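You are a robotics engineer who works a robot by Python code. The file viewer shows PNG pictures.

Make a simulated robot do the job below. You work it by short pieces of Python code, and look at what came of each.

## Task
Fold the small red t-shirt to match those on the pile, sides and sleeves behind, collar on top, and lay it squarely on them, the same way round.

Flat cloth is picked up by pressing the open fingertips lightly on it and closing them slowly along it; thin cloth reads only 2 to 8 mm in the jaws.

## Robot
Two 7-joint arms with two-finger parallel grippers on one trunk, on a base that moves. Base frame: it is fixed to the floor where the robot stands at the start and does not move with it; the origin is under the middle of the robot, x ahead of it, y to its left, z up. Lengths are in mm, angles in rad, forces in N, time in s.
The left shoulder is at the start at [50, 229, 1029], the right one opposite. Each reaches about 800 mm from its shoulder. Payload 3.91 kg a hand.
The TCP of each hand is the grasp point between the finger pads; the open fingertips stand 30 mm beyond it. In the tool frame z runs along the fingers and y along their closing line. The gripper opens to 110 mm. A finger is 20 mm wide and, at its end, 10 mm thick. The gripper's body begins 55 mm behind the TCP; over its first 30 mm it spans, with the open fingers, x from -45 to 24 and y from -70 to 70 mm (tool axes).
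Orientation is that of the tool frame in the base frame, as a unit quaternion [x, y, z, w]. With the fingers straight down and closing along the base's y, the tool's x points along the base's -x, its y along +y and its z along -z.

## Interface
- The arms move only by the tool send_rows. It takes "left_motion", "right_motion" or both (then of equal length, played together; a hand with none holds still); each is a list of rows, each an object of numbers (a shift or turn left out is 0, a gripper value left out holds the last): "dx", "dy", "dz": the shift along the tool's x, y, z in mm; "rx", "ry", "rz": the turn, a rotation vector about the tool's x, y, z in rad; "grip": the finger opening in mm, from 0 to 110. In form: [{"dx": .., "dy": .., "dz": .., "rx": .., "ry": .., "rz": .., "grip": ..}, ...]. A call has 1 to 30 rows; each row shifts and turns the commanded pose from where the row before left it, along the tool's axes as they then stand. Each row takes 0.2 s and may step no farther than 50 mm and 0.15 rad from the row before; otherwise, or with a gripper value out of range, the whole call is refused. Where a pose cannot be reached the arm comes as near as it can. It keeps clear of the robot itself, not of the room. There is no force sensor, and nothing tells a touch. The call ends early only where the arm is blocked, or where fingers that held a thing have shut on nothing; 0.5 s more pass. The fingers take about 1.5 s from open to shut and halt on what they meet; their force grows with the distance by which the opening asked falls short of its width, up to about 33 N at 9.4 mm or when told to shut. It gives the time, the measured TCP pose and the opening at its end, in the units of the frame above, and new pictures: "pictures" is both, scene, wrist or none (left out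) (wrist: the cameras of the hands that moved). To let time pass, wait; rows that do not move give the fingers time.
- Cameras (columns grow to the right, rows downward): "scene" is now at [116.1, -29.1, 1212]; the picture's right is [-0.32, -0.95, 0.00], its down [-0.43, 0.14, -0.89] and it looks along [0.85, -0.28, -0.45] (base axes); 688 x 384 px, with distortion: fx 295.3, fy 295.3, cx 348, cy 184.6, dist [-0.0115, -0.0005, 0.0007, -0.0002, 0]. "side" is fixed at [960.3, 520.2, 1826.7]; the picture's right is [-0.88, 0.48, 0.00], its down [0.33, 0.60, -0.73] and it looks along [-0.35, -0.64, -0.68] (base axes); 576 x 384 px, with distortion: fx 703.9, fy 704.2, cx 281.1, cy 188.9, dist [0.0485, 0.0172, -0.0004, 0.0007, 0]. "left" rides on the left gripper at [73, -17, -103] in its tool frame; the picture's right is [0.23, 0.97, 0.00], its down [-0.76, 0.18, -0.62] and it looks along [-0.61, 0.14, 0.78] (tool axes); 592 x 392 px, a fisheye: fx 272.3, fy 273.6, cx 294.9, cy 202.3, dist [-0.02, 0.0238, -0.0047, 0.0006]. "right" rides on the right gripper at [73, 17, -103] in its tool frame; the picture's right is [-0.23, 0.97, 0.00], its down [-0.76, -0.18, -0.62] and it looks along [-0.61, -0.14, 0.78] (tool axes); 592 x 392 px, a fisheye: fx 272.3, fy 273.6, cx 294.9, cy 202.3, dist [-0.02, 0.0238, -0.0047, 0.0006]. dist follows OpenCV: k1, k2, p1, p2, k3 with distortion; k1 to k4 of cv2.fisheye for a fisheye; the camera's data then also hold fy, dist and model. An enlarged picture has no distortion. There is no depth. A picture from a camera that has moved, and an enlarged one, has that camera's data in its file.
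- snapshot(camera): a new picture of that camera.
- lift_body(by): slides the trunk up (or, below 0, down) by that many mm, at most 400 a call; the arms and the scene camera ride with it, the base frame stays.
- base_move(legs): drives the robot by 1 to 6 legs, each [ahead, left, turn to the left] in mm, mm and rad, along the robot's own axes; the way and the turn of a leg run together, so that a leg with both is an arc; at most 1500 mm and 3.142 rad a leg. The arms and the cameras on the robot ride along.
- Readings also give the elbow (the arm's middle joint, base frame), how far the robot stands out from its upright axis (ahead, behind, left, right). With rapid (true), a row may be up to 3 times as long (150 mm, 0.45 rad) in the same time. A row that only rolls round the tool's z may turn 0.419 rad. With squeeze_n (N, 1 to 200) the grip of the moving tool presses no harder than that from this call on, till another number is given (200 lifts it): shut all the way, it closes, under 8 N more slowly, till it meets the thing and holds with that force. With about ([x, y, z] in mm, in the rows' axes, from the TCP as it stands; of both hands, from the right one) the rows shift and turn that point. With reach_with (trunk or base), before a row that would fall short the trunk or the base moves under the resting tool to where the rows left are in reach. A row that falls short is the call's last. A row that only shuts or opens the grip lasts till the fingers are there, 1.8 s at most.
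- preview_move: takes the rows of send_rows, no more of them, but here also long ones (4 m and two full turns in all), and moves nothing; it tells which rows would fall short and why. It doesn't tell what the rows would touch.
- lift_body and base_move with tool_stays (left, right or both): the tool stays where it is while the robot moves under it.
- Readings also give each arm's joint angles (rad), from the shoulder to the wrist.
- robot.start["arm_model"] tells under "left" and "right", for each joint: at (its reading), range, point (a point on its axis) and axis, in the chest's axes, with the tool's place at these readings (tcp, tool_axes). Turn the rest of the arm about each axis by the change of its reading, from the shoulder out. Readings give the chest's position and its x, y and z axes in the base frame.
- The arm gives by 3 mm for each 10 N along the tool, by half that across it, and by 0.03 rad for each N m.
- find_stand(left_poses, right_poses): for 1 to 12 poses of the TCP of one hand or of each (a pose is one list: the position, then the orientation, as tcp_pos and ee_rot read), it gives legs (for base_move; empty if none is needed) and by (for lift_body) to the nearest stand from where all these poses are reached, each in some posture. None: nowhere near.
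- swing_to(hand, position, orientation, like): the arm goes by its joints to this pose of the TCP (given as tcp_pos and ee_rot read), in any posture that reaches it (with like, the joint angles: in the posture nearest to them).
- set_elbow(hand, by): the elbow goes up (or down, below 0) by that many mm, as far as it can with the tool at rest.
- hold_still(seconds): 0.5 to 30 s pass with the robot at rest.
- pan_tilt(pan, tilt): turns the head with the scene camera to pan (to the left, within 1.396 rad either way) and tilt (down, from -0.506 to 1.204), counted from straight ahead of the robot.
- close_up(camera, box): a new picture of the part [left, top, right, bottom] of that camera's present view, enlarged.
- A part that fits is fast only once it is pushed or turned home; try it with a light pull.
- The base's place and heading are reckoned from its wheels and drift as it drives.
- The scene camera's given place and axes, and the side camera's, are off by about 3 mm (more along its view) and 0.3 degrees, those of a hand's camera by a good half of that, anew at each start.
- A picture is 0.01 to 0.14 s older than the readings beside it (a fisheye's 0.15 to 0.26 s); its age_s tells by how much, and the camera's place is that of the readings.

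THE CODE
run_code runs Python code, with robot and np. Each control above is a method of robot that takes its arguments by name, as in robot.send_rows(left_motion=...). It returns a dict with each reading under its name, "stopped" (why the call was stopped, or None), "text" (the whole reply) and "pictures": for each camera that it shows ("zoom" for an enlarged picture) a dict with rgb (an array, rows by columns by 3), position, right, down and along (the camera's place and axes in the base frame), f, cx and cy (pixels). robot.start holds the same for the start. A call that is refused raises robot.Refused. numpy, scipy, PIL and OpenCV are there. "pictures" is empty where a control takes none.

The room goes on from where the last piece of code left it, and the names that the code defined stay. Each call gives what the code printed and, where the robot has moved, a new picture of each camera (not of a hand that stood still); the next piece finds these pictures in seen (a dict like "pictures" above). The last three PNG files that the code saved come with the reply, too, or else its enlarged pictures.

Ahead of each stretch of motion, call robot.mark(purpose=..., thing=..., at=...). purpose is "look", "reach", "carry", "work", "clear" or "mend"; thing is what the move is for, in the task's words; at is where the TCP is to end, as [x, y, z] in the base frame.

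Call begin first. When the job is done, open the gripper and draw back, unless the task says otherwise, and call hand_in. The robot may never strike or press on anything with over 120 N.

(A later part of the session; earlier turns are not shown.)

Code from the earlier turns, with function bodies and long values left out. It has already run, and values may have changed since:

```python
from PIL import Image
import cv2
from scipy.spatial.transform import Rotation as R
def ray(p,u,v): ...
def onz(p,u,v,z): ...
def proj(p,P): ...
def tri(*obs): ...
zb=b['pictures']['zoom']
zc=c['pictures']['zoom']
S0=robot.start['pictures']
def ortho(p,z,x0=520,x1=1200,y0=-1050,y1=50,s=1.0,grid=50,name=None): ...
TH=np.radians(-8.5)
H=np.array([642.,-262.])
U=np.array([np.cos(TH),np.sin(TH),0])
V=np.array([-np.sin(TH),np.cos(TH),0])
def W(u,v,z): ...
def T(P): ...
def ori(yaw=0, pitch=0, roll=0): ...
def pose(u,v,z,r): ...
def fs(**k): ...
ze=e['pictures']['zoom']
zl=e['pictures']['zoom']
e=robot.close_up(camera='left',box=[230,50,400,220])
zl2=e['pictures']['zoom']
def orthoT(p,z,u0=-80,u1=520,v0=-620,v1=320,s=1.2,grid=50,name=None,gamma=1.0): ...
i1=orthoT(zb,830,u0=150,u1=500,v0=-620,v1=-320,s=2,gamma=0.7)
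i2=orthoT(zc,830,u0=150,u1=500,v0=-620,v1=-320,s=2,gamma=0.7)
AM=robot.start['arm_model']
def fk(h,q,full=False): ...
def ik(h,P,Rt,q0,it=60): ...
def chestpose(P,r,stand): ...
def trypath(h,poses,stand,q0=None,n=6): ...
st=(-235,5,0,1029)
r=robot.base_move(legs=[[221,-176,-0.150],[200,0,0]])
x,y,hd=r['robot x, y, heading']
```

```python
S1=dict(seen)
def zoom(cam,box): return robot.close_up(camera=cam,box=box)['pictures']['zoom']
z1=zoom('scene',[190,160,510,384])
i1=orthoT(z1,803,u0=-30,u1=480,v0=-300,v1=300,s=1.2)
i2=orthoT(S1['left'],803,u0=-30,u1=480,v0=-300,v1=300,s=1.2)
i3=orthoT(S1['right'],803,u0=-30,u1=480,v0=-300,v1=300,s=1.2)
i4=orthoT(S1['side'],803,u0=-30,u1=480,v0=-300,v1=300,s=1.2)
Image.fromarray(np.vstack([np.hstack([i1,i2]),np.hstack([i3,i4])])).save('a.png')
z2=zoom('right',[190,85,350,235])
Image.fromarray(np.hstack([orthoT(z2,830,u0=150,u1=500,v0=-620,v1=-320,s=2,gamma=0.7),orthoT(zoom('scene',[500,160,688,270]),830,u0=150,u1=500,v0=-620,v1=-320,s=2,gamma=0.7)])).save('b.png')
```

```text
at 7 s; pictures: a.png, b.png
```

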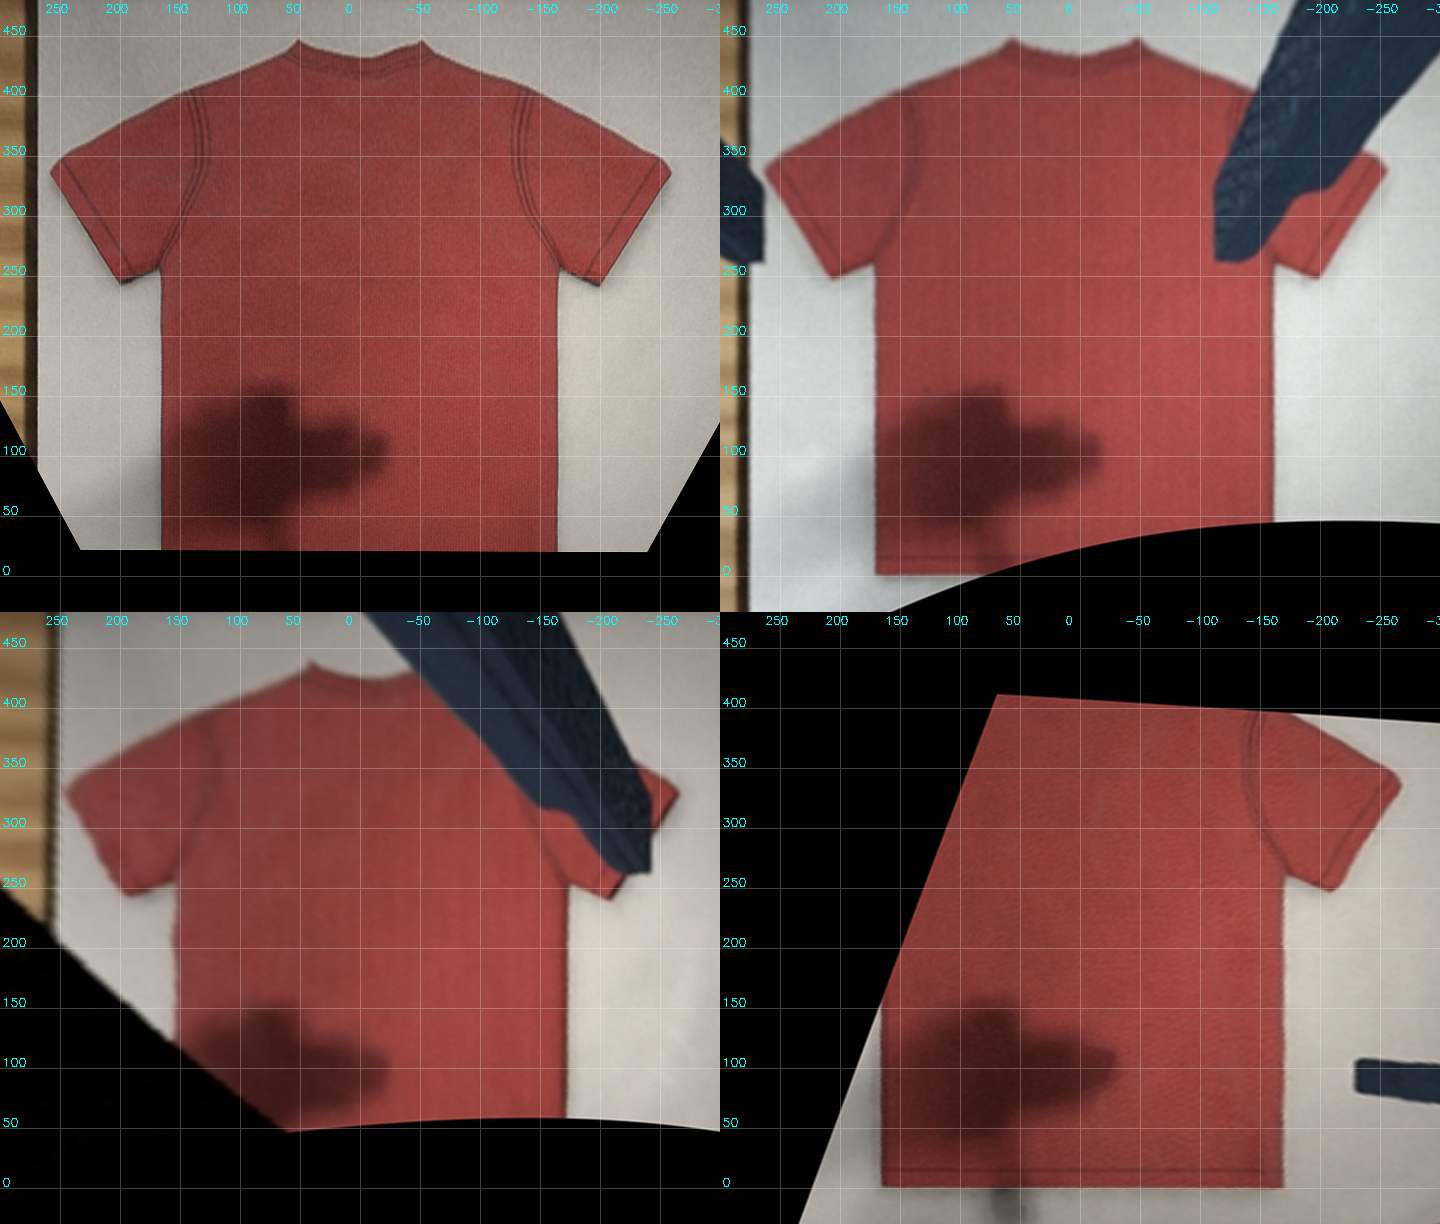

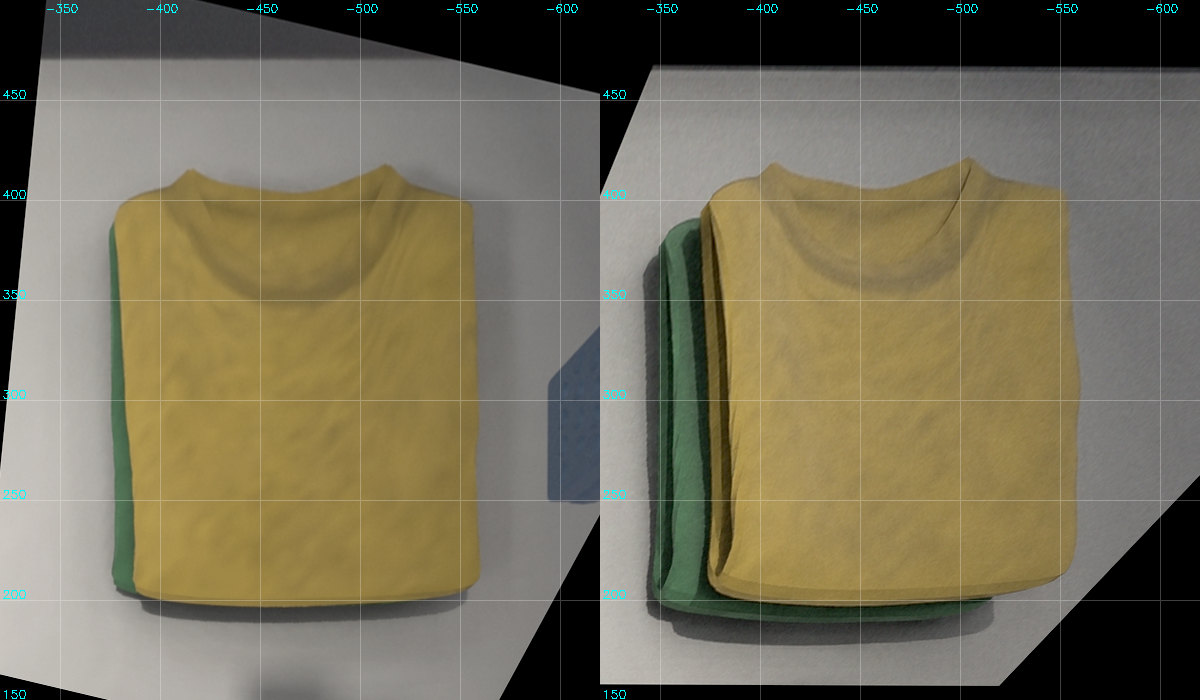

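```python
last=r
def stand_from(r):
    c=T(r['chest position']); A=np.array(r['chest axes'])
    return (c[0],c[1],-0.1509-TH if False else float(np.arctan2(A[0,1],A[0,0]))-TH,c[2])
st=stand_from(last); print(st)
for h in ('left','right'):
    p,Rt=fk(h,last[h+'_joint angles']); P,Rr=chestpose(last[h+'_tcp_pos'],R.from_quat(last[h+'_ee_rot']),st); print(p.round(1),P.round(1))
rng=np.random.default_rng(0)
def postures(h,u,v,z,r,stand,n=60):
    P,Rt=chestpose(W(u,v,z),r,stand); rg=np.array(AM[h]['range']); out=[]
    for k in range(n):
        q0=rg[:,0]+rng.random(7)*(rg[:,1]-rg[:,0]); q0[0]=rng.uniform(0.3,2.5); q0[1]=rng.uniform(-0.3,1.3)
        q,e,pt=ik(h,P,Rt,q0,80)
        if e<1 and q[1]<1.57: out.append((float(np.minimum(q-rg[:,0],rg[:,1]-q).min()),q,pt[3]))
    out.sort(key=lambda t:-t[0]); return out
for h,ps in (('right',[(320,-215,830,ori(-0.4,0.25,0)),(330,20,840,ori(0.4,0.45,-0.4))]),('left',[(35,-149,830,ori(0,-0.1,0)),(35,-45,840,ori(0,-0.1,-0.7))])):
    for p in ps:
        print(h,p[:3])
        for m,q,el in postures(h,*p,st)[:24:3]: print('  %.2f'%m,q.round(2),el.round(0))
```

```text
(np.float64(-227.8), np.float64(0.4), np.float64(-0.0025248040339644617), np.float64(1029.4))
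[353.3  31.  109.8] [353.3  31.4 109.4]
[ 368.2 -384.8  105.2] [ 368.4 -384.5  104.6]
right (320, -215, 830)
  0.66 [ 1.71  0.69 -1.81  1.59 -1.71  1.35 -1.82] [ 300. -411.   29.]
  0.60 [ 1.81  0.66 -1.97  1.59 -1.63  1.26 -1.81] [ 300. -405.   54.]
  0.37 [ 1.33  0.68 -1.27  1.59 -2.    1.64 -1.91] [ 297. -409.  -55.]
  0.31 [ 1.25  0.66 -1.16  1.59  1.08 -1.69  1.21] [ 296. -404.  -72.]
  0.24 [ 2.04  0.54 -2.32  1.59 -1.4   1.03 -1.83] [ 300. -376.  111.]
  0.19 [ 1.1   0.59 -0.92  1.59  0.92 -1.82  1.13] [ 293. -387. -111.]
  0.08 [ 0.98  0.49 -0.73  1.59 -2.38  1.93 -2.11] [ 291. -364. -143.]
  0.05 [ 2.14  0.43 -2.52  1.59  1.9  -0.89  1.27] [ 299. -349.  142.]
right (330, 20, 840)
  0.45 [ 1.59  0.04 -1.7   1.35  1.03 -1.53  1.04] [ 361. -223.    3.]
  0.42 [ 1.71  0.02 -1.87  1.35 -1.96  1.41 -2.04] [ 358. -215.   38.]
  0.39 [ 1.79 -0.01 -1.97  1.35 -1.87  1.33 -2.01] [ 354. -208.   60.]
  0.33 [ 1.41  0.05 -1.46  1.35  0.8  -1.67  0.93] [ 357. -223.  -48.]
  0.29 [ 1.35  0.04 -1.39  1.35  0.72 -1.71  0.89] [ 354. -221.  -63.]
  0.23 [ 1.25  0.01 -1.25  1.35 -2.57  1.78 -2.34] [ 347. -213.  -91.]
  0.04 [ 2.15 -0.3  -2.53  1.35  1.88 -0.85  1.13] [ 303. -125.  147.]
  0.04 [ 0.81 -0.34 -0.57  1.35  2.82  1.86 -2.93] [ 270. -115. -188.]
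left (35, -149, 830)
  0.19 [ 1.54 -0.21 -1.58  1.65  1.64 -1.54  1.86] [349. 145.  -8.]
  0.19 [ 1.47 -0.21 -1.53  1.65 -1.57  1.61 -1.28] [347. 144. -29.]
  0.18 [ 1.39 -0.22 -1.47  1.65  1.5  -1.7   1.86] [344. 143. -53.]
  0.18 [ 1.73 -0.23 -1.72  1.65 -1.33  1.35 -1.31] [345. 140.  43.]
  0.16 [ 1.25 -0.24 -1.37  1.65 -1.78  1.84 -1.3 ] [332. 136. -91.]
  0.14 [ 1.91 -0.26 -1.84  1.65 -1.15  1.18 -1.37] [330. 130.  92.]
  0.09 [ 1.16 -0.26 -1.31  1.65  1.28 -1.92  1.82] [ 322.  131. -113.]
  0.05 [ 1.12 -0.27 -1.28  1.65  1.24 -1.96  1.81] [ 317.  128. -123.]
left (35, -45, 840)
  0.18 [ 2.03  0.37 -2.17  2.33  1.32 -0.29  2.12] [320. 325. 121.]
  0.18 [ 0.67  0.34 -0.93  2.33 -2.02  1.55 -1.55] [ 245.  316. -225.]
  0.18 [ 1.57  0.54 -1.75  2.33  1.33 -0.74  1.9 ] [326. 371.  -3.]
  0.18 [ 1.61  0.53 -1.79  2.33 -1.8   0.71 -1.23] [327. 370.   7.]
  0.18 [ 2.27  0.18 -2.37  2.33 -0.24 -0.06 -2.48] [295. 269. 186.]
  0.18 [ 0.67  0.33 -0.93  2.33  1.12 -1.56  1.59] [ 245.  315. -226.]
  0.18 [ 0.61  0.29 -0.88  2.33  1.09 -1.63  1.55] [ 233.  302. -240.]
  0.18 [ 0.7   0.35 -0.95  2.33  1.13 -1.53  1.6 ] [ 250.  321. -220.]
at 7 s; pictures: none, as the robot has not moved
```

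```python
rR=ori(-0.45,0.25,0); gR=(320,-221)
P,Rt=chestpose(W(gR[0]-25,gR[1]+5,935),rR,st)
qa=np.array(last['right_joint angles'])
for q0 in ([1.8,0.68,-1.9,1.59,-1.68,1.31,-1.82],[2.0,0.6,-2.2,1.59,-1.5,1.2,-1.82],[1.5,0.68,-1.5,1.59,-1.9,1.5,-1.82]):
    qb,e,pt=ik('right',P,Rt,q0); print(qb.round(2),round(e,1))
    for s in np.linspace(0,1,7):
        p,rr,ax,pt=fk('right',qa+(qb-qa)*s,True); print('   ',p.round(0),rr[:,2].round(2),pt[3].round(0))
```

```text
[ 1.96  0.72 -1.82  1.66 -1.53  1.5  -1.78] 0.2
    [ 368. -385.  105.] [-0.01 -0.   -1.  ] [  95. -463.  199.]
    [ 341. -480.   52.] [ 0.09  0.15 -0.98] [  42. -510.  132.]
    [ 350. -502.  -34.] [ 0.13  0.31 -0.94] [  41. -535.   51.]
    [ 399. -451. -104.] [ 0.1   0.42 -0.9 ] [  90. -537.  -11.]
    [ 456. -358. -131.] [ 0.04  0.39 -0.92] [ 167. -515.  -27.]
    [ 496. -267. -124.] [ 0.06  0.21 -0.98] [ 240. -474.   10.]
    [ 523. -215.  -94.] [ 0.22 -0.11 -0.97] [ 280. -418.   89.]
[ 2.16  0.65 -2.12  1.66 -1.37  1.33 -1.8 ] 0.2
    [ 368. -385.  105.] [-0.01 -0.   -1.  ] [  95. -463.  199.]
    [ 342. -480.   47.] [ 0.11  0.19 -0.97] [  39. -512.  128.]
    [ 359. -491.  -44.] [ 0.16  0.39 -0.91] [  42. -537.   43.]
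    [ 415. -422. -111.] [ 0.11  0.51 -0.85] [ 101. -535.  -15.]
    [ 468. -316. -132.] [ 0.04  0.47 -0.88] [ 183. -509.  -17.]
    [ 498. -232. -124.] [ 0.05  0.25 -0.97] [ 250. -463.   40.]
    [ 523. -215.  -94.] [ 0.22 -0.11 -0.97] [ 269. -403.  135.]
[ 1.66  0.73 -1.41  1.66 -1.73  1.73 -1.79] 0.2
    [ 368. -385.  105.] [-0.01 -0.   -1.  ] [  95. -463.  199.]
    [ 341. -479.   56.] [ 0.07  0.11 -0.99] [  48. -509.  134.]
    [ 343. -509.  -25.] [ 0.09  0.23 -0.97] [  45. -535.   55.]
    [ 383. -476.  -97.] [ 0.06  0.31 -0.95] [  86. -537.  -12.]
    [ 441. -397. -132.] [ 0.03  0.29 -0.96] [ 157. -517.  -43.]
    [ 491. -301. -127.] [ 0.06  0.14 -0.99] [ 235. -477.  -30.]
    [ 523. -215.  -94.] [ 0.22 -0.11 -0.97] [ 293. -421.   25.]
at 7 s; pictures: none, as the robot has not moved
```

```python
from scipy.spatial.transform import Slerp
from scipy.interpolate import PchipInterpolator
cmd={}
def sync(r,hs=('left','right')):
    for h in hs: cmd[h]=(np.array(r[h+'_tcp_pos'],float),R.from_quat(r[h+'_ee_rot']),float(r[h+'_opening']))
def torows(h,path):
    P,Rr,g=cmd[h]; rows=[]
    for (p,r,gg) in path:
        d=Rr.inv().apply(p-P); w=(Rr.inv()*r).as_rotvec()
        row=dict(dx=float(d[0]),dy=float(d[1]),dz=float(d[2]),rx=float(w[0]),ry=float(w[1]),rz=float(w[2]))
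        if gg is not None and abs(gg-g)>1e-6: row['grip']=float(gg); g=gg
        rows.append(row); P,Rr=p,r
    return rows,(P,Rr,g)
def show(r):
    for h in ('left','right'):
        if h+'_tcp_pos' in r:
            print(h,'at',T(r[h+'_tcp_pos']),'off',(T(r[h+'_tcp_pos'])-T(cmd[h][0])).round(1),'rot err %.3f'%(R.from_quat(r[h+'_ee_rot'])*cmd[h][1].inv()).magnitude(),'open',r[h+'_opening'],'q',np.round(r[h+'_joint angles'],2),'elb',T(r[h+'_elbow']).round(0))
    print('t',r['time'],'stopped',r['stopped'],'chest',T(r['chest position']))
def go(left=None,right=None,quiet=False,**kw):
    global last
    a={};new={}
    for h,p in (('left',left),('right',right)):
        if p: a[h+'_motion'],new[h]=torows(h,p)
    r=robot.send_rows(**a,**kw); cmd.update(new); last=r
    if not quiet or r['stopped']: show(r)
    if r['stopped']: print(r['text'])
    return r
def prev(left=None,right=None):
    a={}
    for h,p in (('left',left),('right',right)):
        if p: a[h+'_motion']=torows(h,p)[0]
    r=robot.preview_move(**a); print(r['text']); return r
def spline(start,keys,n,ease=True):
    # keys: list of (t in 0..1, pos, rot, grip); smooth path of n rows from start
    ts=[0]+[k[0] for k in keys]; Ps=[start[0]]+[k[1] for k in keys]; Rs=R.concatenate([start[1]]+[k[2] for k in keys])
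    gs=[start[2]]
    for k in keys: gs.append(gs[-1] if k[3] is None else k[3])
    f=PchipInterpolator(ts,np.array(Ps)); sl=Slerp(ts,Rs); out=[]
    for i in range(1,n+1):
        s=i/n
        if ease: s=0.5*s+0.5*(3*s*s-2*s**3)
        s=min(s,1.0); out.append((f(s),sl(s),float(np.interp(s,ts,gs))))
    return out
sync(last)
pre=W(gR[0]-30,gR[1]+3,970)
P,Rt=chestpose(pre,rR,st); qb,e,pt=ik('right',P,Rt,[1.96,0.72,-1.82,1.66,-1.53,1.5,-1.78]); print(qb,e)
robot.mark(purpose='reach',thing='right sleeve of the small red t-shirt',at=list(W(*gR,833)))
last=robot.swing_to(hand='right',position=list(pre),orientation=list(rR.as_quat()),like=list(qb))
cmd['right']=(pre,rR,110.); show(last)
```

```text
[ 2.01517476  0.71850019 -1.79248846  1.64197036 -1.47913901  1.56758976
 -1.80504941] 0.007612634281180159
left at [ 125.9   31.  1139. ] off [0.3 0.1 0.2] rot err 0.000 open 110.0 q [ 2.5   0.3  -1.77  1.52  2.44 -1.72  1.21] elb [   9.  300. 1269.]
right at [ 290.  -218.2  970.4] off [ 0.  -0.2  0.4] rot err 0.002 open 110.0 q [ 2.    0.72 -1.76  1.64 -1.49  1.58 -1.8 ] elb [  47. -420. 1127.]
t 11.4 stopped None chest [-2.2750e+02  5.0000e-01  1.0299e+03]
at 11 s; pictures: scene, right, side
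```

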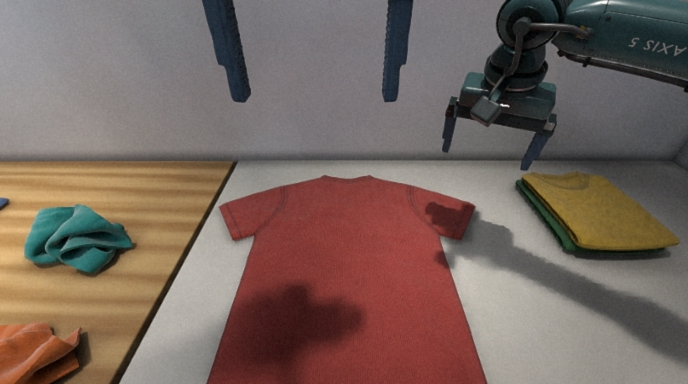

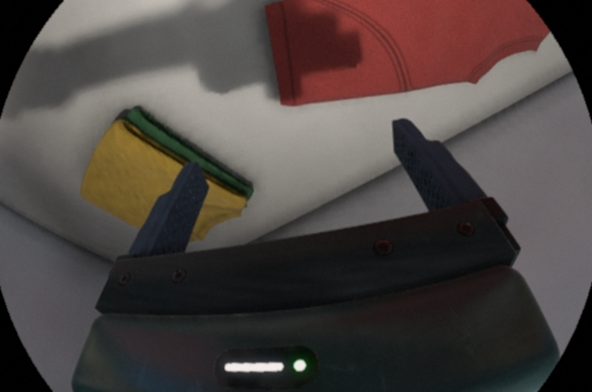

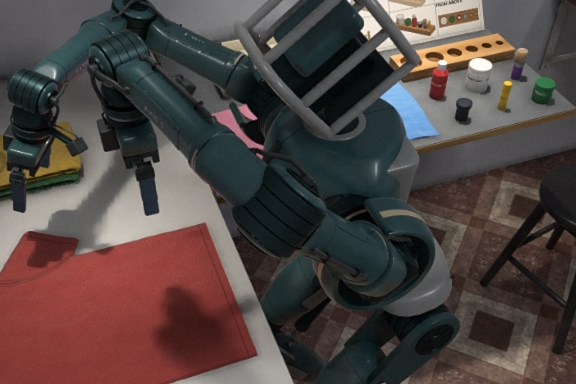

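```python
def tip(u,v,z,r): return W(u,v,z)-30*r.apply([0,0,1])
rR=ori(-0.55,0.2,0); rL=ori(0,-0.1,0)
pL=spline(cmd['left'],[(0.6,tip(70,-110,930,rL),rL,40),(1,tip(34,-146,825,rL),rL,28)],14)
pR=spline(cmd['right'],[(1,tip(315,-221,825,rR),rR,36)],14)
def arc(u0,u1,v0,v1,z0,z1,hgt,rf,n):
    out=[]
    for i in range(1,n+1):
        s=i/n; a=np.pi*s; w=(1-np.cos(a))/2
        r=rf(s); out.append((tip(u0+(u1-u0)*w,v0+(v1-v0)*w,z0+(z1-z0)*s+hgt*np.sin(a),r),r,None))
    return out
fL=arc(34,34,-134,-45,800,815,40,lambda s:ori(0,-0.1,-0.75*s),14)
fR=arc(327,327,-203,20,800,815,100,lambda s:ori(-0.55+0.95*s,0.2+0.2*s,-0.4*s),14)
prev(left=pL+fL,right=pR+fR);
```

```text
every row is in reach
at 11 s; pictures: scene, side
```

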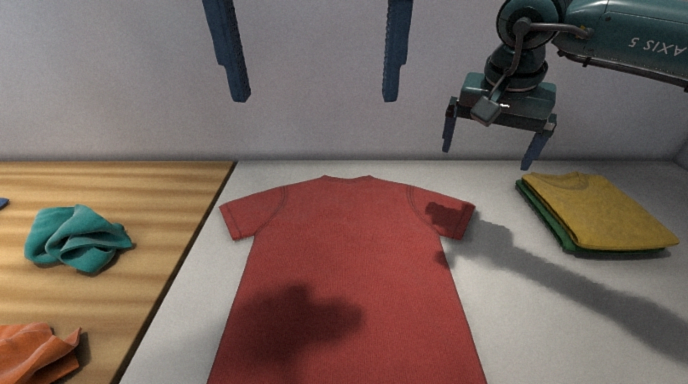

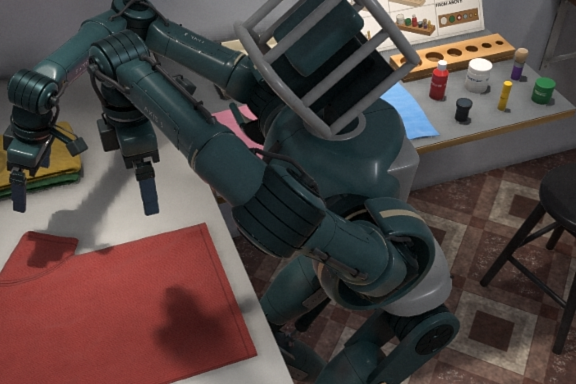

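```python
robot.mark(purpose='reach',thing='right sleeve and right hem corner of the small red t-shirt',at=list(tip(315,-221,802,rR)))
r=go(left=pL,right=pR,pictures='wrist')
def fingers(h,p,z=802,name=None,size=150):
    Pm=np.array(last[h+'_tcp_pos']);Rm=R.from_quat(last[h+'_ee_rot']);g=last[h+'_opening']
    c=T(Pm+30*Rm.apply([0,0,1])); s=4
    u0,u1,v0,v1=c[0]-size/2,c[0]+size/2,c[1]-size/2,c[1]+size/2
    im=orthoT(p,z,u0,u1,v0,v1,s=s,grid=20,gamma=0.7)
    for sg in (1,-1):
        pts=[T(Pm+Rm.apply([x,sg*(g/2+y),30])) for x,y in ((-10,0),(10,0),(10,10),(-10,10))]
        cv2.polylines(im,[np.array([[(v1-q[1])*s,(u1-q[0])*s] for q in pts]).astype(np.int32)],True,(0,255,0),1)
    return im
Image.fromarray(np.hstack([fingers('left',r['pictures']['left']),fingers('right',r['pictures']['right'])])).save('a.png')
```

```text
left at [  36.7 -146.4  855.1] off [-0.3 -0.4  0.2] rot err 0.007 open 29.6 q [ 2.12 -0.29 -1.92  1.66  2.24 -1.07  1.65] elb [  75.  121. 1177.]
right at [ 310.9 -218.2  854.9] off [ 1.  -0.3  0.5] rot err 0.006 open 35.6 q [ 1.78  0.68 -1.84  1.58 -1.61  1.41 -1.7 ] elb [  69. -410. 1078.]
t 14.8 stopped None chest [-2.2730e+02  3.0000e-01  1.0299e+03]
at 15 s; pictures: scene, right, left, side, a.png
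```

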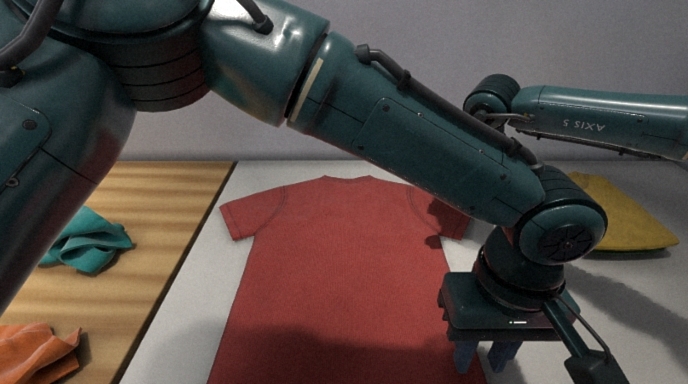

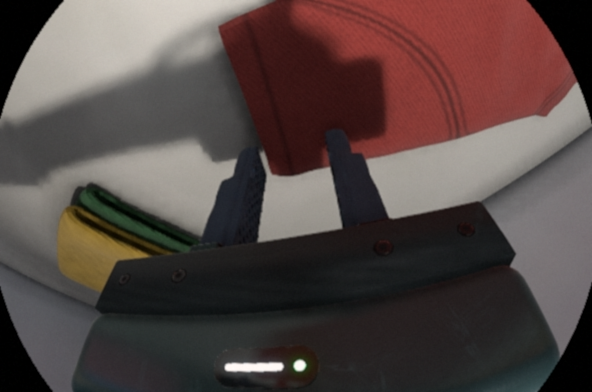

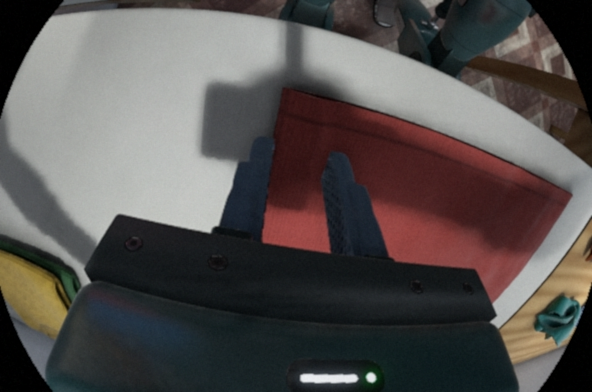

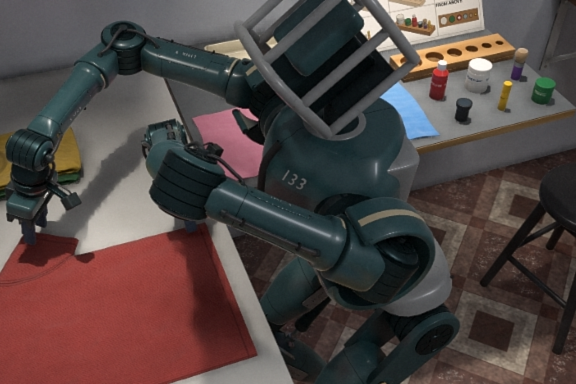

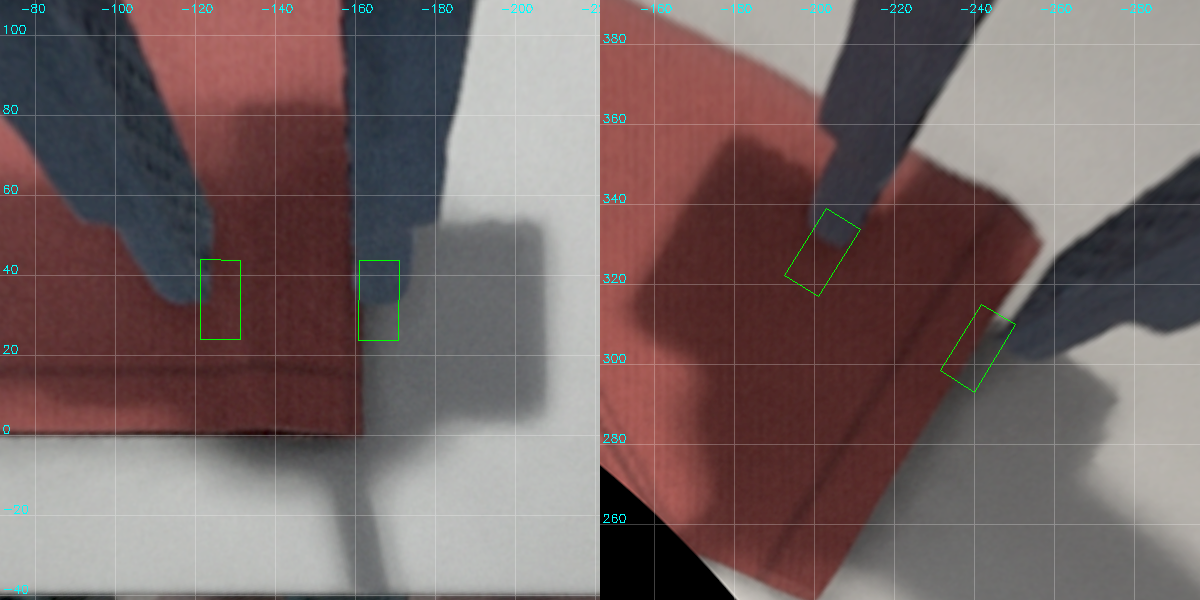

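```python
cL=np.array([34,-140.5]); cR=np.array([316.5,-218.5])
def touch(c,rr,z0,zmin,step=2,lag=1.2,n0=3):
    # c, rr: dicts per hand; lower each until its reading lags the command
    z=dict(z0); done={h:False for h in c}
    r=go(**{h:spline(cmd[h],[(1,tip(*c[h],z[h],rr[h]),rr[h],None)],n0) for h in c},quiet=True)
    base={h:r[h+'_tcp_pos'][2]-cmd[h][0][2] for h in c}; print('base',base)
    while not all(done.values()):
        a={}
        for h in c:
            if not done[h]:
                z[h]-=step; a[h]=[(tip(*c[h],z[h],rr[h]),rr[h],None)]
        r=go(**a,quiet=True)
        for h in a:
            off=r[h+'_tcp_pos'][2]-cmd[h][0][2]; print(h,z[h],'off %.1f'%off)
            if off-min(base[h],0.5)>lag or z[h]<=zmin or r['stopped']: done[h]=True
    return z
zz=touch({'left':cL,'right':cR},{'left':rL,'right':rR},{'left':806,'right':808},792)
show(last)
```

```text
base {'left': np.float64(0.3498750416592884), 'right': np.float64(0.49800266476268007)}
left 804 off 0.4
right 806 off -0.0
left 802 off 0.8
right 804 off 0.1
left 800 off 1.4
right 802 off 0.1
left 798 off 3.3
right 800 off 0.6
right 798 off 1.7
left at [  36.7 -141.   831.2] off [-0.3 -0.5  3.3] rot err 0.008 open 26.6 q [ 2.08 -0.3  -1.96  1.67  2.18 -1.03  1.68] elb [  81.  120. 1163.]
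right at [ 312.  -214.7  829.1] off [0.6 0.7 1.7] rot err 0.007 open 35.5 q [ 1.74  0.67 -1.86  1.57 -1.64  1.37 -1.69] elb [  74. -407. 1066.]
t 18.8 stopped None chest [-2.2770e+02  7.0000e-01  1.0293e+03]
at 19 s; pictures: scene, right, left, side
```

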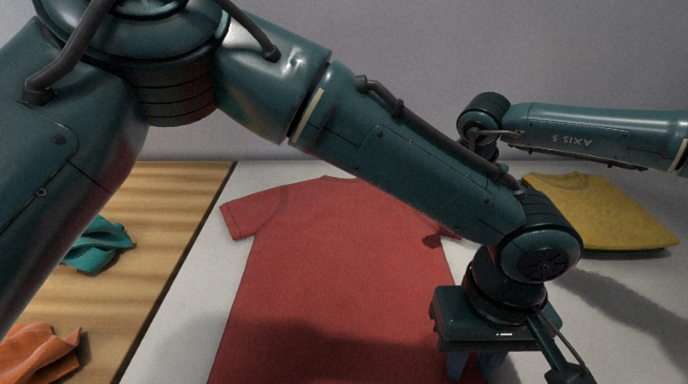

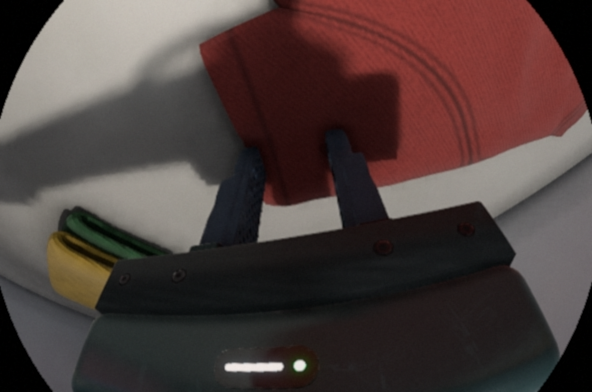

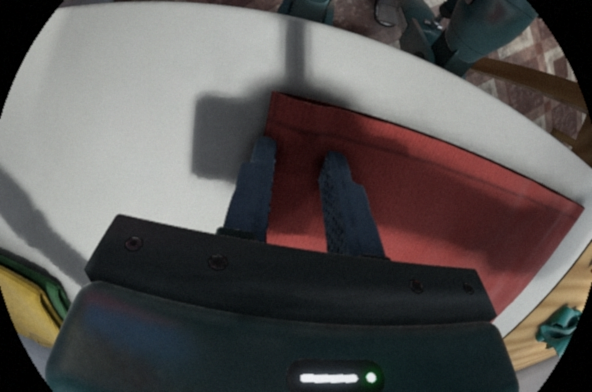

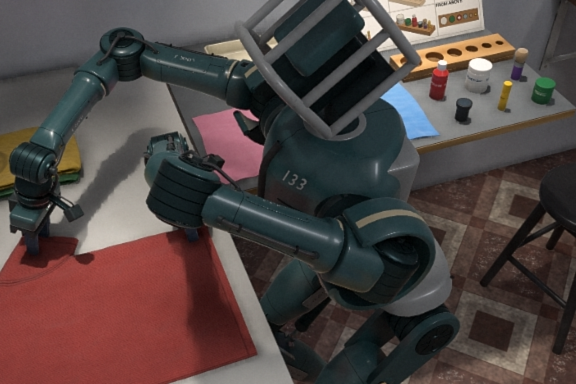

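```python
def pinch(h,c,z,rr,g0,n,side,keep=1.0):
    # side=+1: the finger on the tool's +y side stays still
    y=rr.apply([0,1,0]); P0=tip(*c,z,rr); out=[]
    for i in range(1,n+1):
        g=g0*(1-i/n); out.append((P0+side*keep*y*(g0-max(g,4))/2,rr,g))
    return out+[(out[-1][0],rr,0.)]*2
robot.mark(purpose='work',thing='fold the right side and sleeve of the small red t-shirt',at=list(tip(327,20,815,rR)))
r=go(left=pinch('left',cL,799,rL,28,8,1),right=pinch('right',cR,797.7,rR,36,8,1),pictures='wrist')
a=zoom('left',[210,80,390,230]); b=zoom('right',[210,70,390,220])
Image.fromarray((255*(np.hstack([a['rgb'],b['rgb']])/255.)**0.6).astype(np.uint8)).save('a.png')
```

```text
left at [  37.3 -129.2  831.4] off [ 0.3 -0.7  2.5] rot err 0.005 open 2.3 q [ 2.08 -0.26 -1.96  1.72  2.17 -1.02  1.68] elb [  85.  133. 1165.]
right at [ 319.7 -201.4  829.5] off [-0.1  0.3  2.4] rot err 0.007 open 3.1 q [ 1.73  0.62 -1.85  1.53 -1.64  1.37 -1.68] elb [  82. -395. 1066.]
t 21.4 stopped None chest [-2.2760e+02  6.0000e-01  1.0292e+03]
at 21 s; pictures: scene, right, left, side, a.png
```

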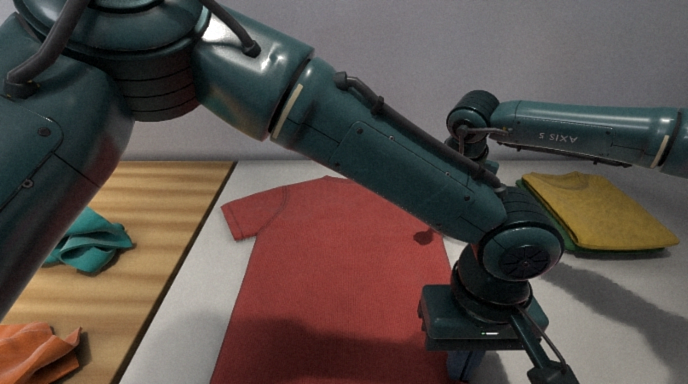

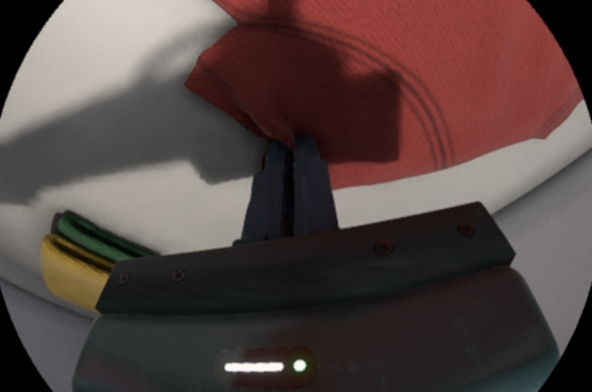

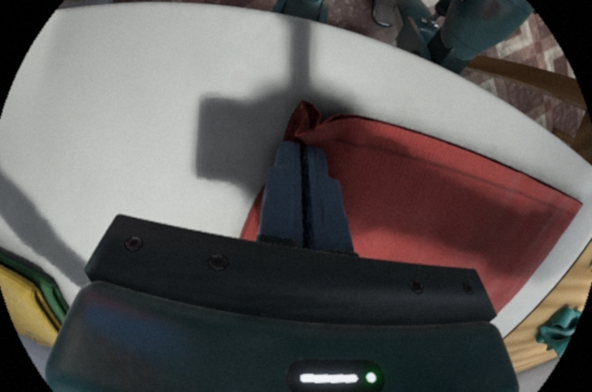

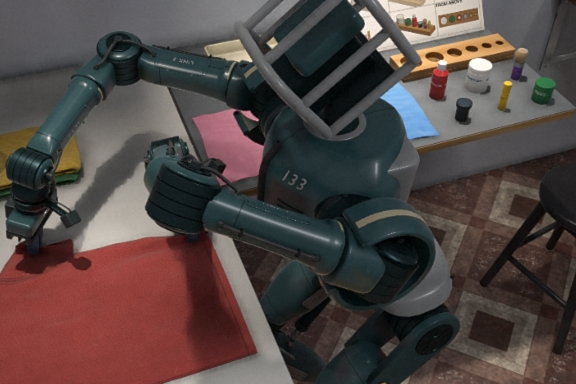

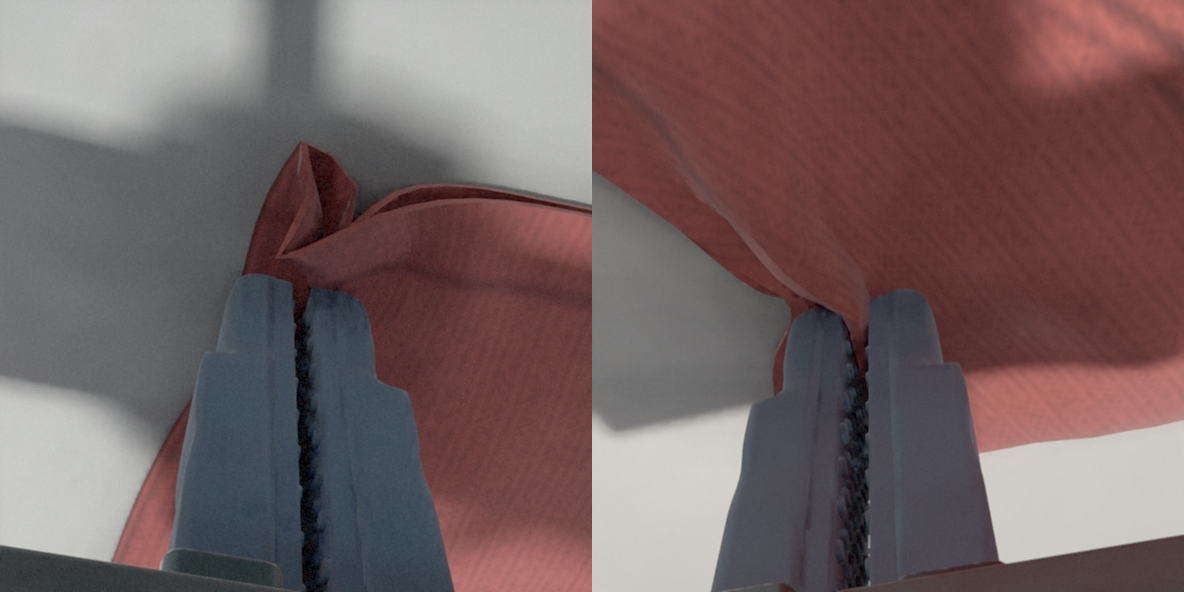

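```python
tl=T(cmd['left'][0]+30*rL.apply([0,0,1])); tr=T(cmd['right'][0]+30*rR.apply([0,0,1])); print(tl,tr)
fL=arc(tl[0],tl[0],tl[1],-44,801,815,36,lambda s:ori(0,-0.1,-0.75*s),16)
fR=arc(tr[0],tr[0],tr[1],22,800,813,98,lambda s:ori(-0.55+0.95*s,0.2+0.2*s,-0.4*s),16)
r=go(left=fL[:9],right=fR[:9])
```

```text
[  34.  -128.5  799. ] [ 324.9 -204.9  797.7]
left at [ 36.7 -65.9 872.1] off [ 0.  -0.2  0.7] rot err 0.006 open 2.2 q [ 2.15  0.2  -2.    2.18  1.95 -0.6   1.76] elb [  85.  272. 1191.]
right at [316.3 -62.2 931.6] off [0.3 0.3 0.3] rot err 0.004 open 3.0 q [ 1.9   0.23 -1.79  1.4  -1.6   1.57 -1.96] elb [ 113. -280. 1125.]
t 23.7 stopped None chest [-2.2720e+02  2.0000e-01  1.0289e+03]
at 24 s; pictures: scene, right, left, side
```

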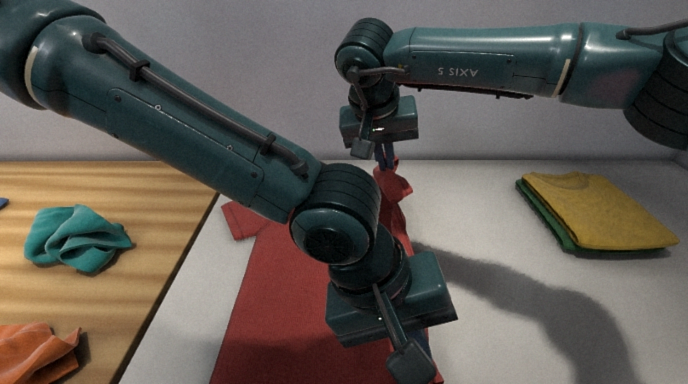

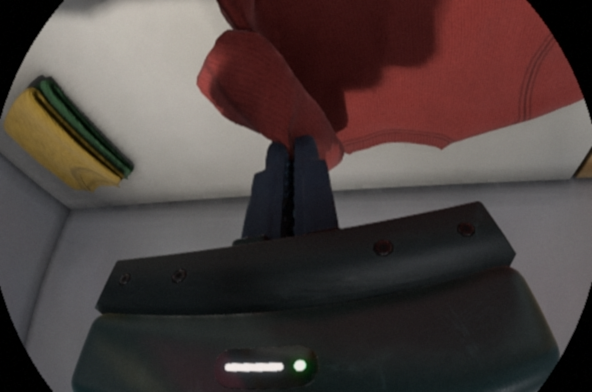

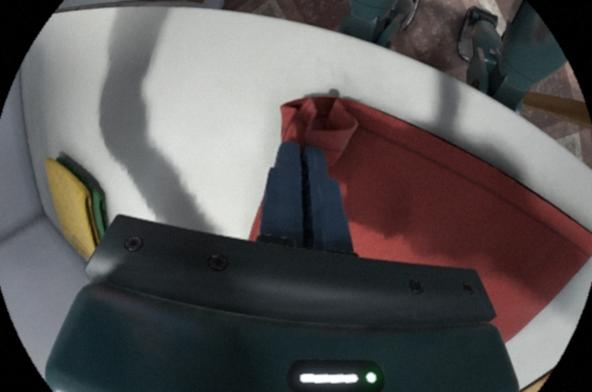

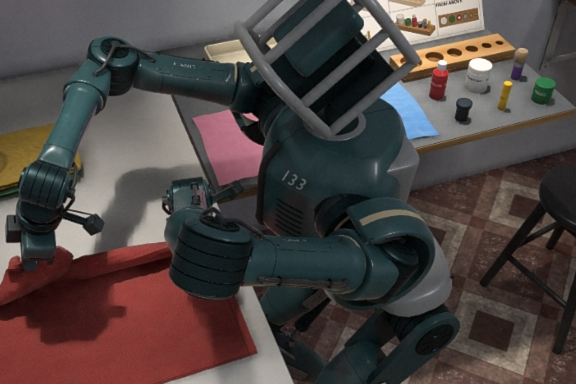

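```python
r=go(left=fL[9:],right=fR[9:],pictures='both')
p=r['pictures']
Image.fromarray(np.hstack([orthoT(p['left'],804,-40,460,-200,200,s=1.5,gamma=0.6),orthoT(p['right'],804,-40,460,-200,200,s=1.5,gamma=0.6),orthoT(robot.snapshot(camera='side')['pictures']['side'],804,-40,460,-200,200,s=1.5,gamma=0.6)])).save('a.png')
a=zoom('left',[210,60,400,230]); b=zoom('right',[180,30,390,220])
Image.fromarray((255*(np.hstack([a['rgb'],b['rgb']])/255.)**0.6).astype(np.uint8)).save('b.png')
```

```text
left at [ 35.8 -23.7 837.2] off [-0.4 -0.1  0.4] rot err 0.004 open 2.2 q [ 1.99  0.48 -2.2   2.38  1.25 -0.28  2.07] elb [  86.  358. 1134.]
right at [310.7  29.2 838.3] off [ 0.3  0.6 -0.2] rot err 0.004 open 3.0 q [ 1.77 -0.03 -1.93  1.37 -1.85  1.4  -2.01] elb [ 126. -202. 1085.]
t 26.3 stopped None chest [-2.2750e+02  3.0000e-01  1.0299e+03]
at 26 s; pictures: scene, right, left, side, a.png, b.png
```

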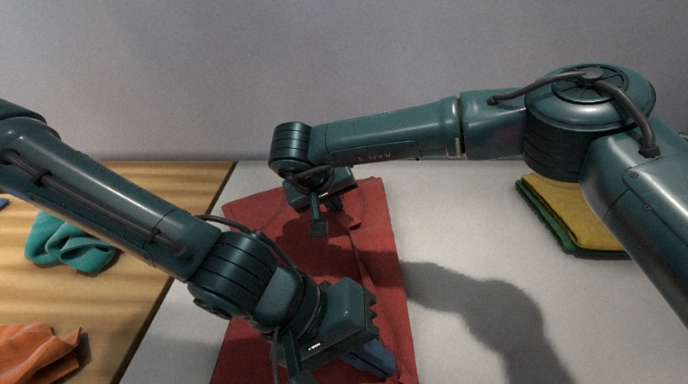

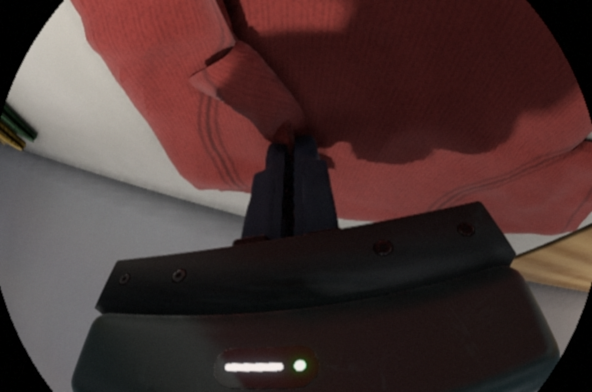

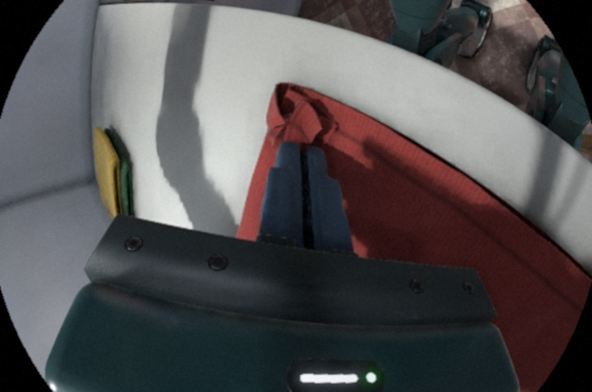

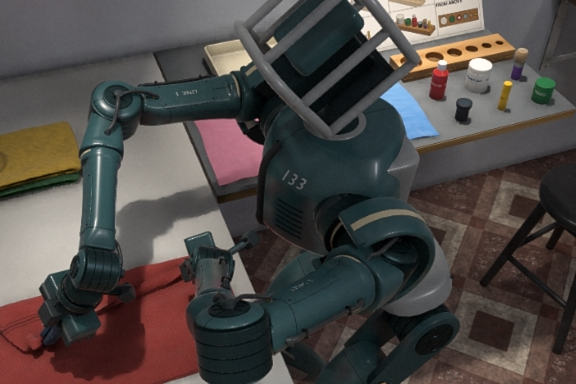

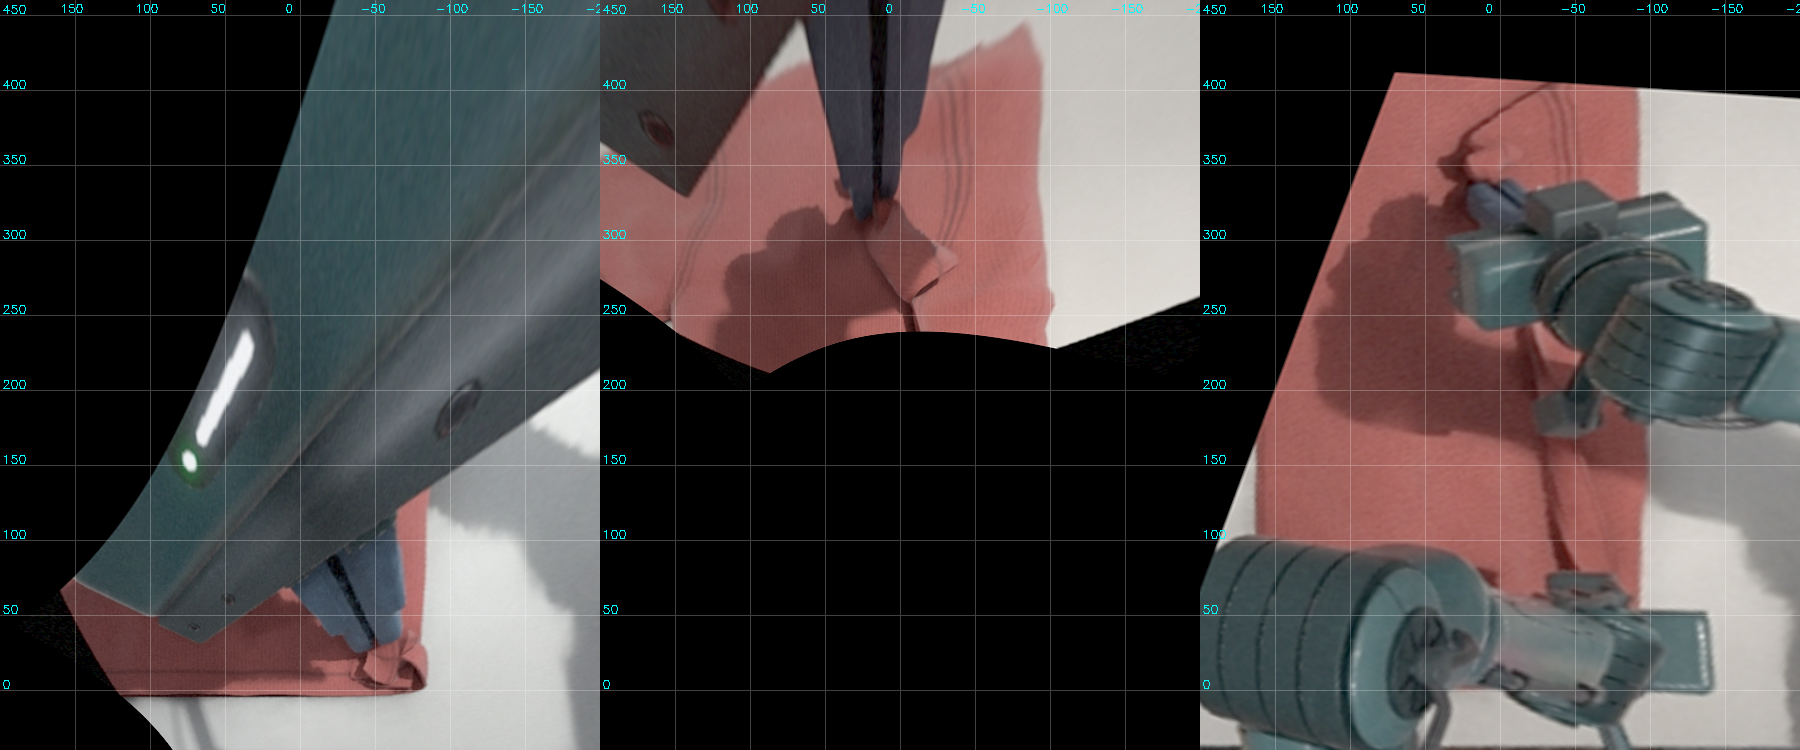

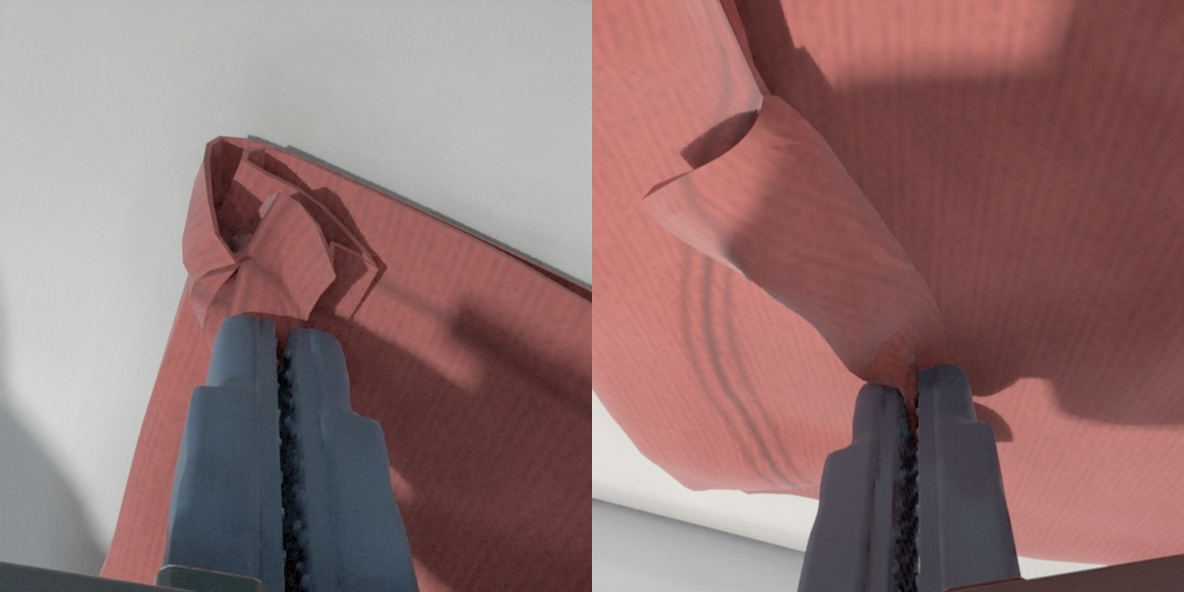

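```python
robot.mark(purpose='clear',thing='right side and sleeve of the small red t-shirt',at=list(W(60,110,930)))
oL1=ori(0,-0.1,-0.35); oL2=ori(0,-0.1,-0.15)
pL=spline(cmd['left'],[(0.25,tip(34,-38,817,oL1),oL1,16),(0.5,tip(34,-8,814,oL2),oL2,22),(0.65,tip(36,15,825,oL2),oL2,26),(1,tip(80,130,905,ori(0.1,0,0)),ori(0.1,0,0),36)],16,ease=False)
oR1=ori(0.5,0.3,-0.2); oR2=ori(0.5,0.25,-0.05)
pR=spline(cmd['right'],[(0.25,tip(321,30,816,oR1),oR1,18),(0.5,tip(303,62,814,oR2),oR2,24),(0.65,tip(293,80,825,oR2),oR2,26),(1,tip(270,20,930,ori(0.2,0.1,0)),ori(0.2,0.1,0),28)],16,ease=False)
prev(left=pL,right=pR)
r=go(left=pL,right=pR,pictures='both')
```

```text
every row is in reach
left at [ 80.2 130.2 934.9] off [ 0.2  0.2 -0.1] rot err 0.005 open 36.2 q [ 2.43  0.66 -2.1   2.28  2.13 -1.23  1.44] elb [  -2.  405. 1216.]
right at [267.3  19.8 960.4] off [0.2 0.4 0.5] rot err 0.004 open 27.4 q [ 1.89  0.14 -1.63  1.32 -1.35  1.57 -2.17] elb [ 117. -254. 1125.]
t 30.1 stopped None chest [-2.273e+02  2.000e-01  1.029e+03]
at 30 s; pictures: scene, right, left, side
```

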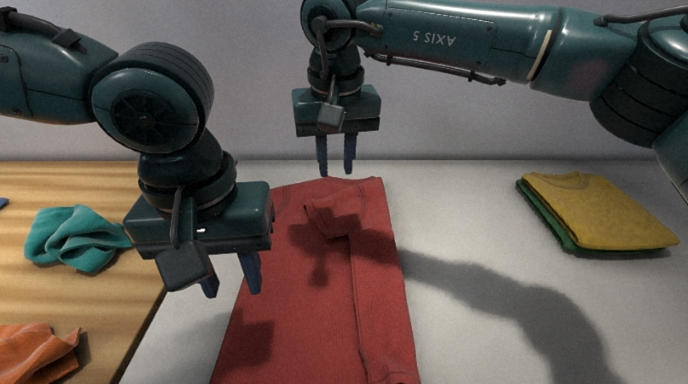

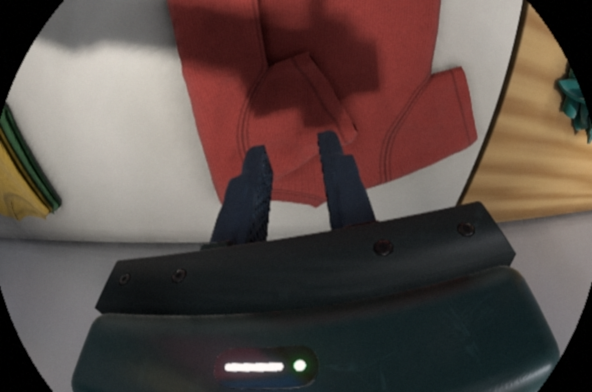

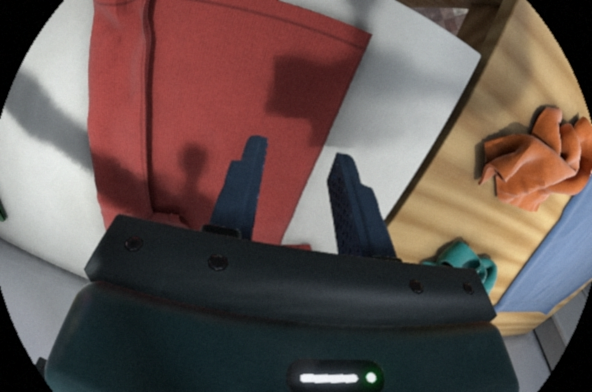

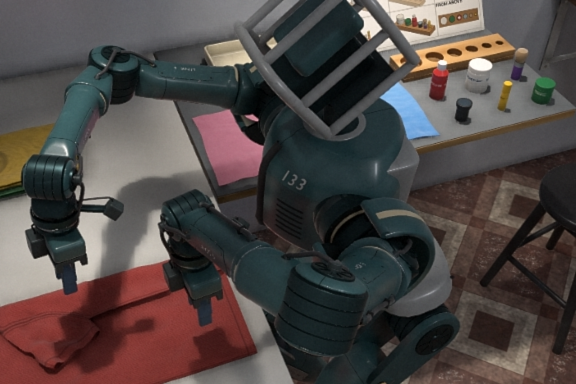

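```python
z1=zoom('scene',[230,160,470,384]); z2=zoom('side',[0,230,270,384])
Image.fromarray(np.hstack([orthoT(z1,805,-40,470,-150,280,s=1.4,gamma=0.6),orthoT(z2,805,-40,470,-150,280,s=1.4,gamma=0.6),orthoT(seen['right'],803,-40,470,-150,280,s=1.4,gamma=0.6)])).save('a.png')
Image.fromarray((255*(np.vstack([cv2.resize(z1['rgb'],(1152,643)),cv2.resize(z2['rgb'],(1152,768))])/255.)**0.6).astype(np.uint8)).save('b.png')
```

```text
at 30 s; pictures: a.png, b.png
```

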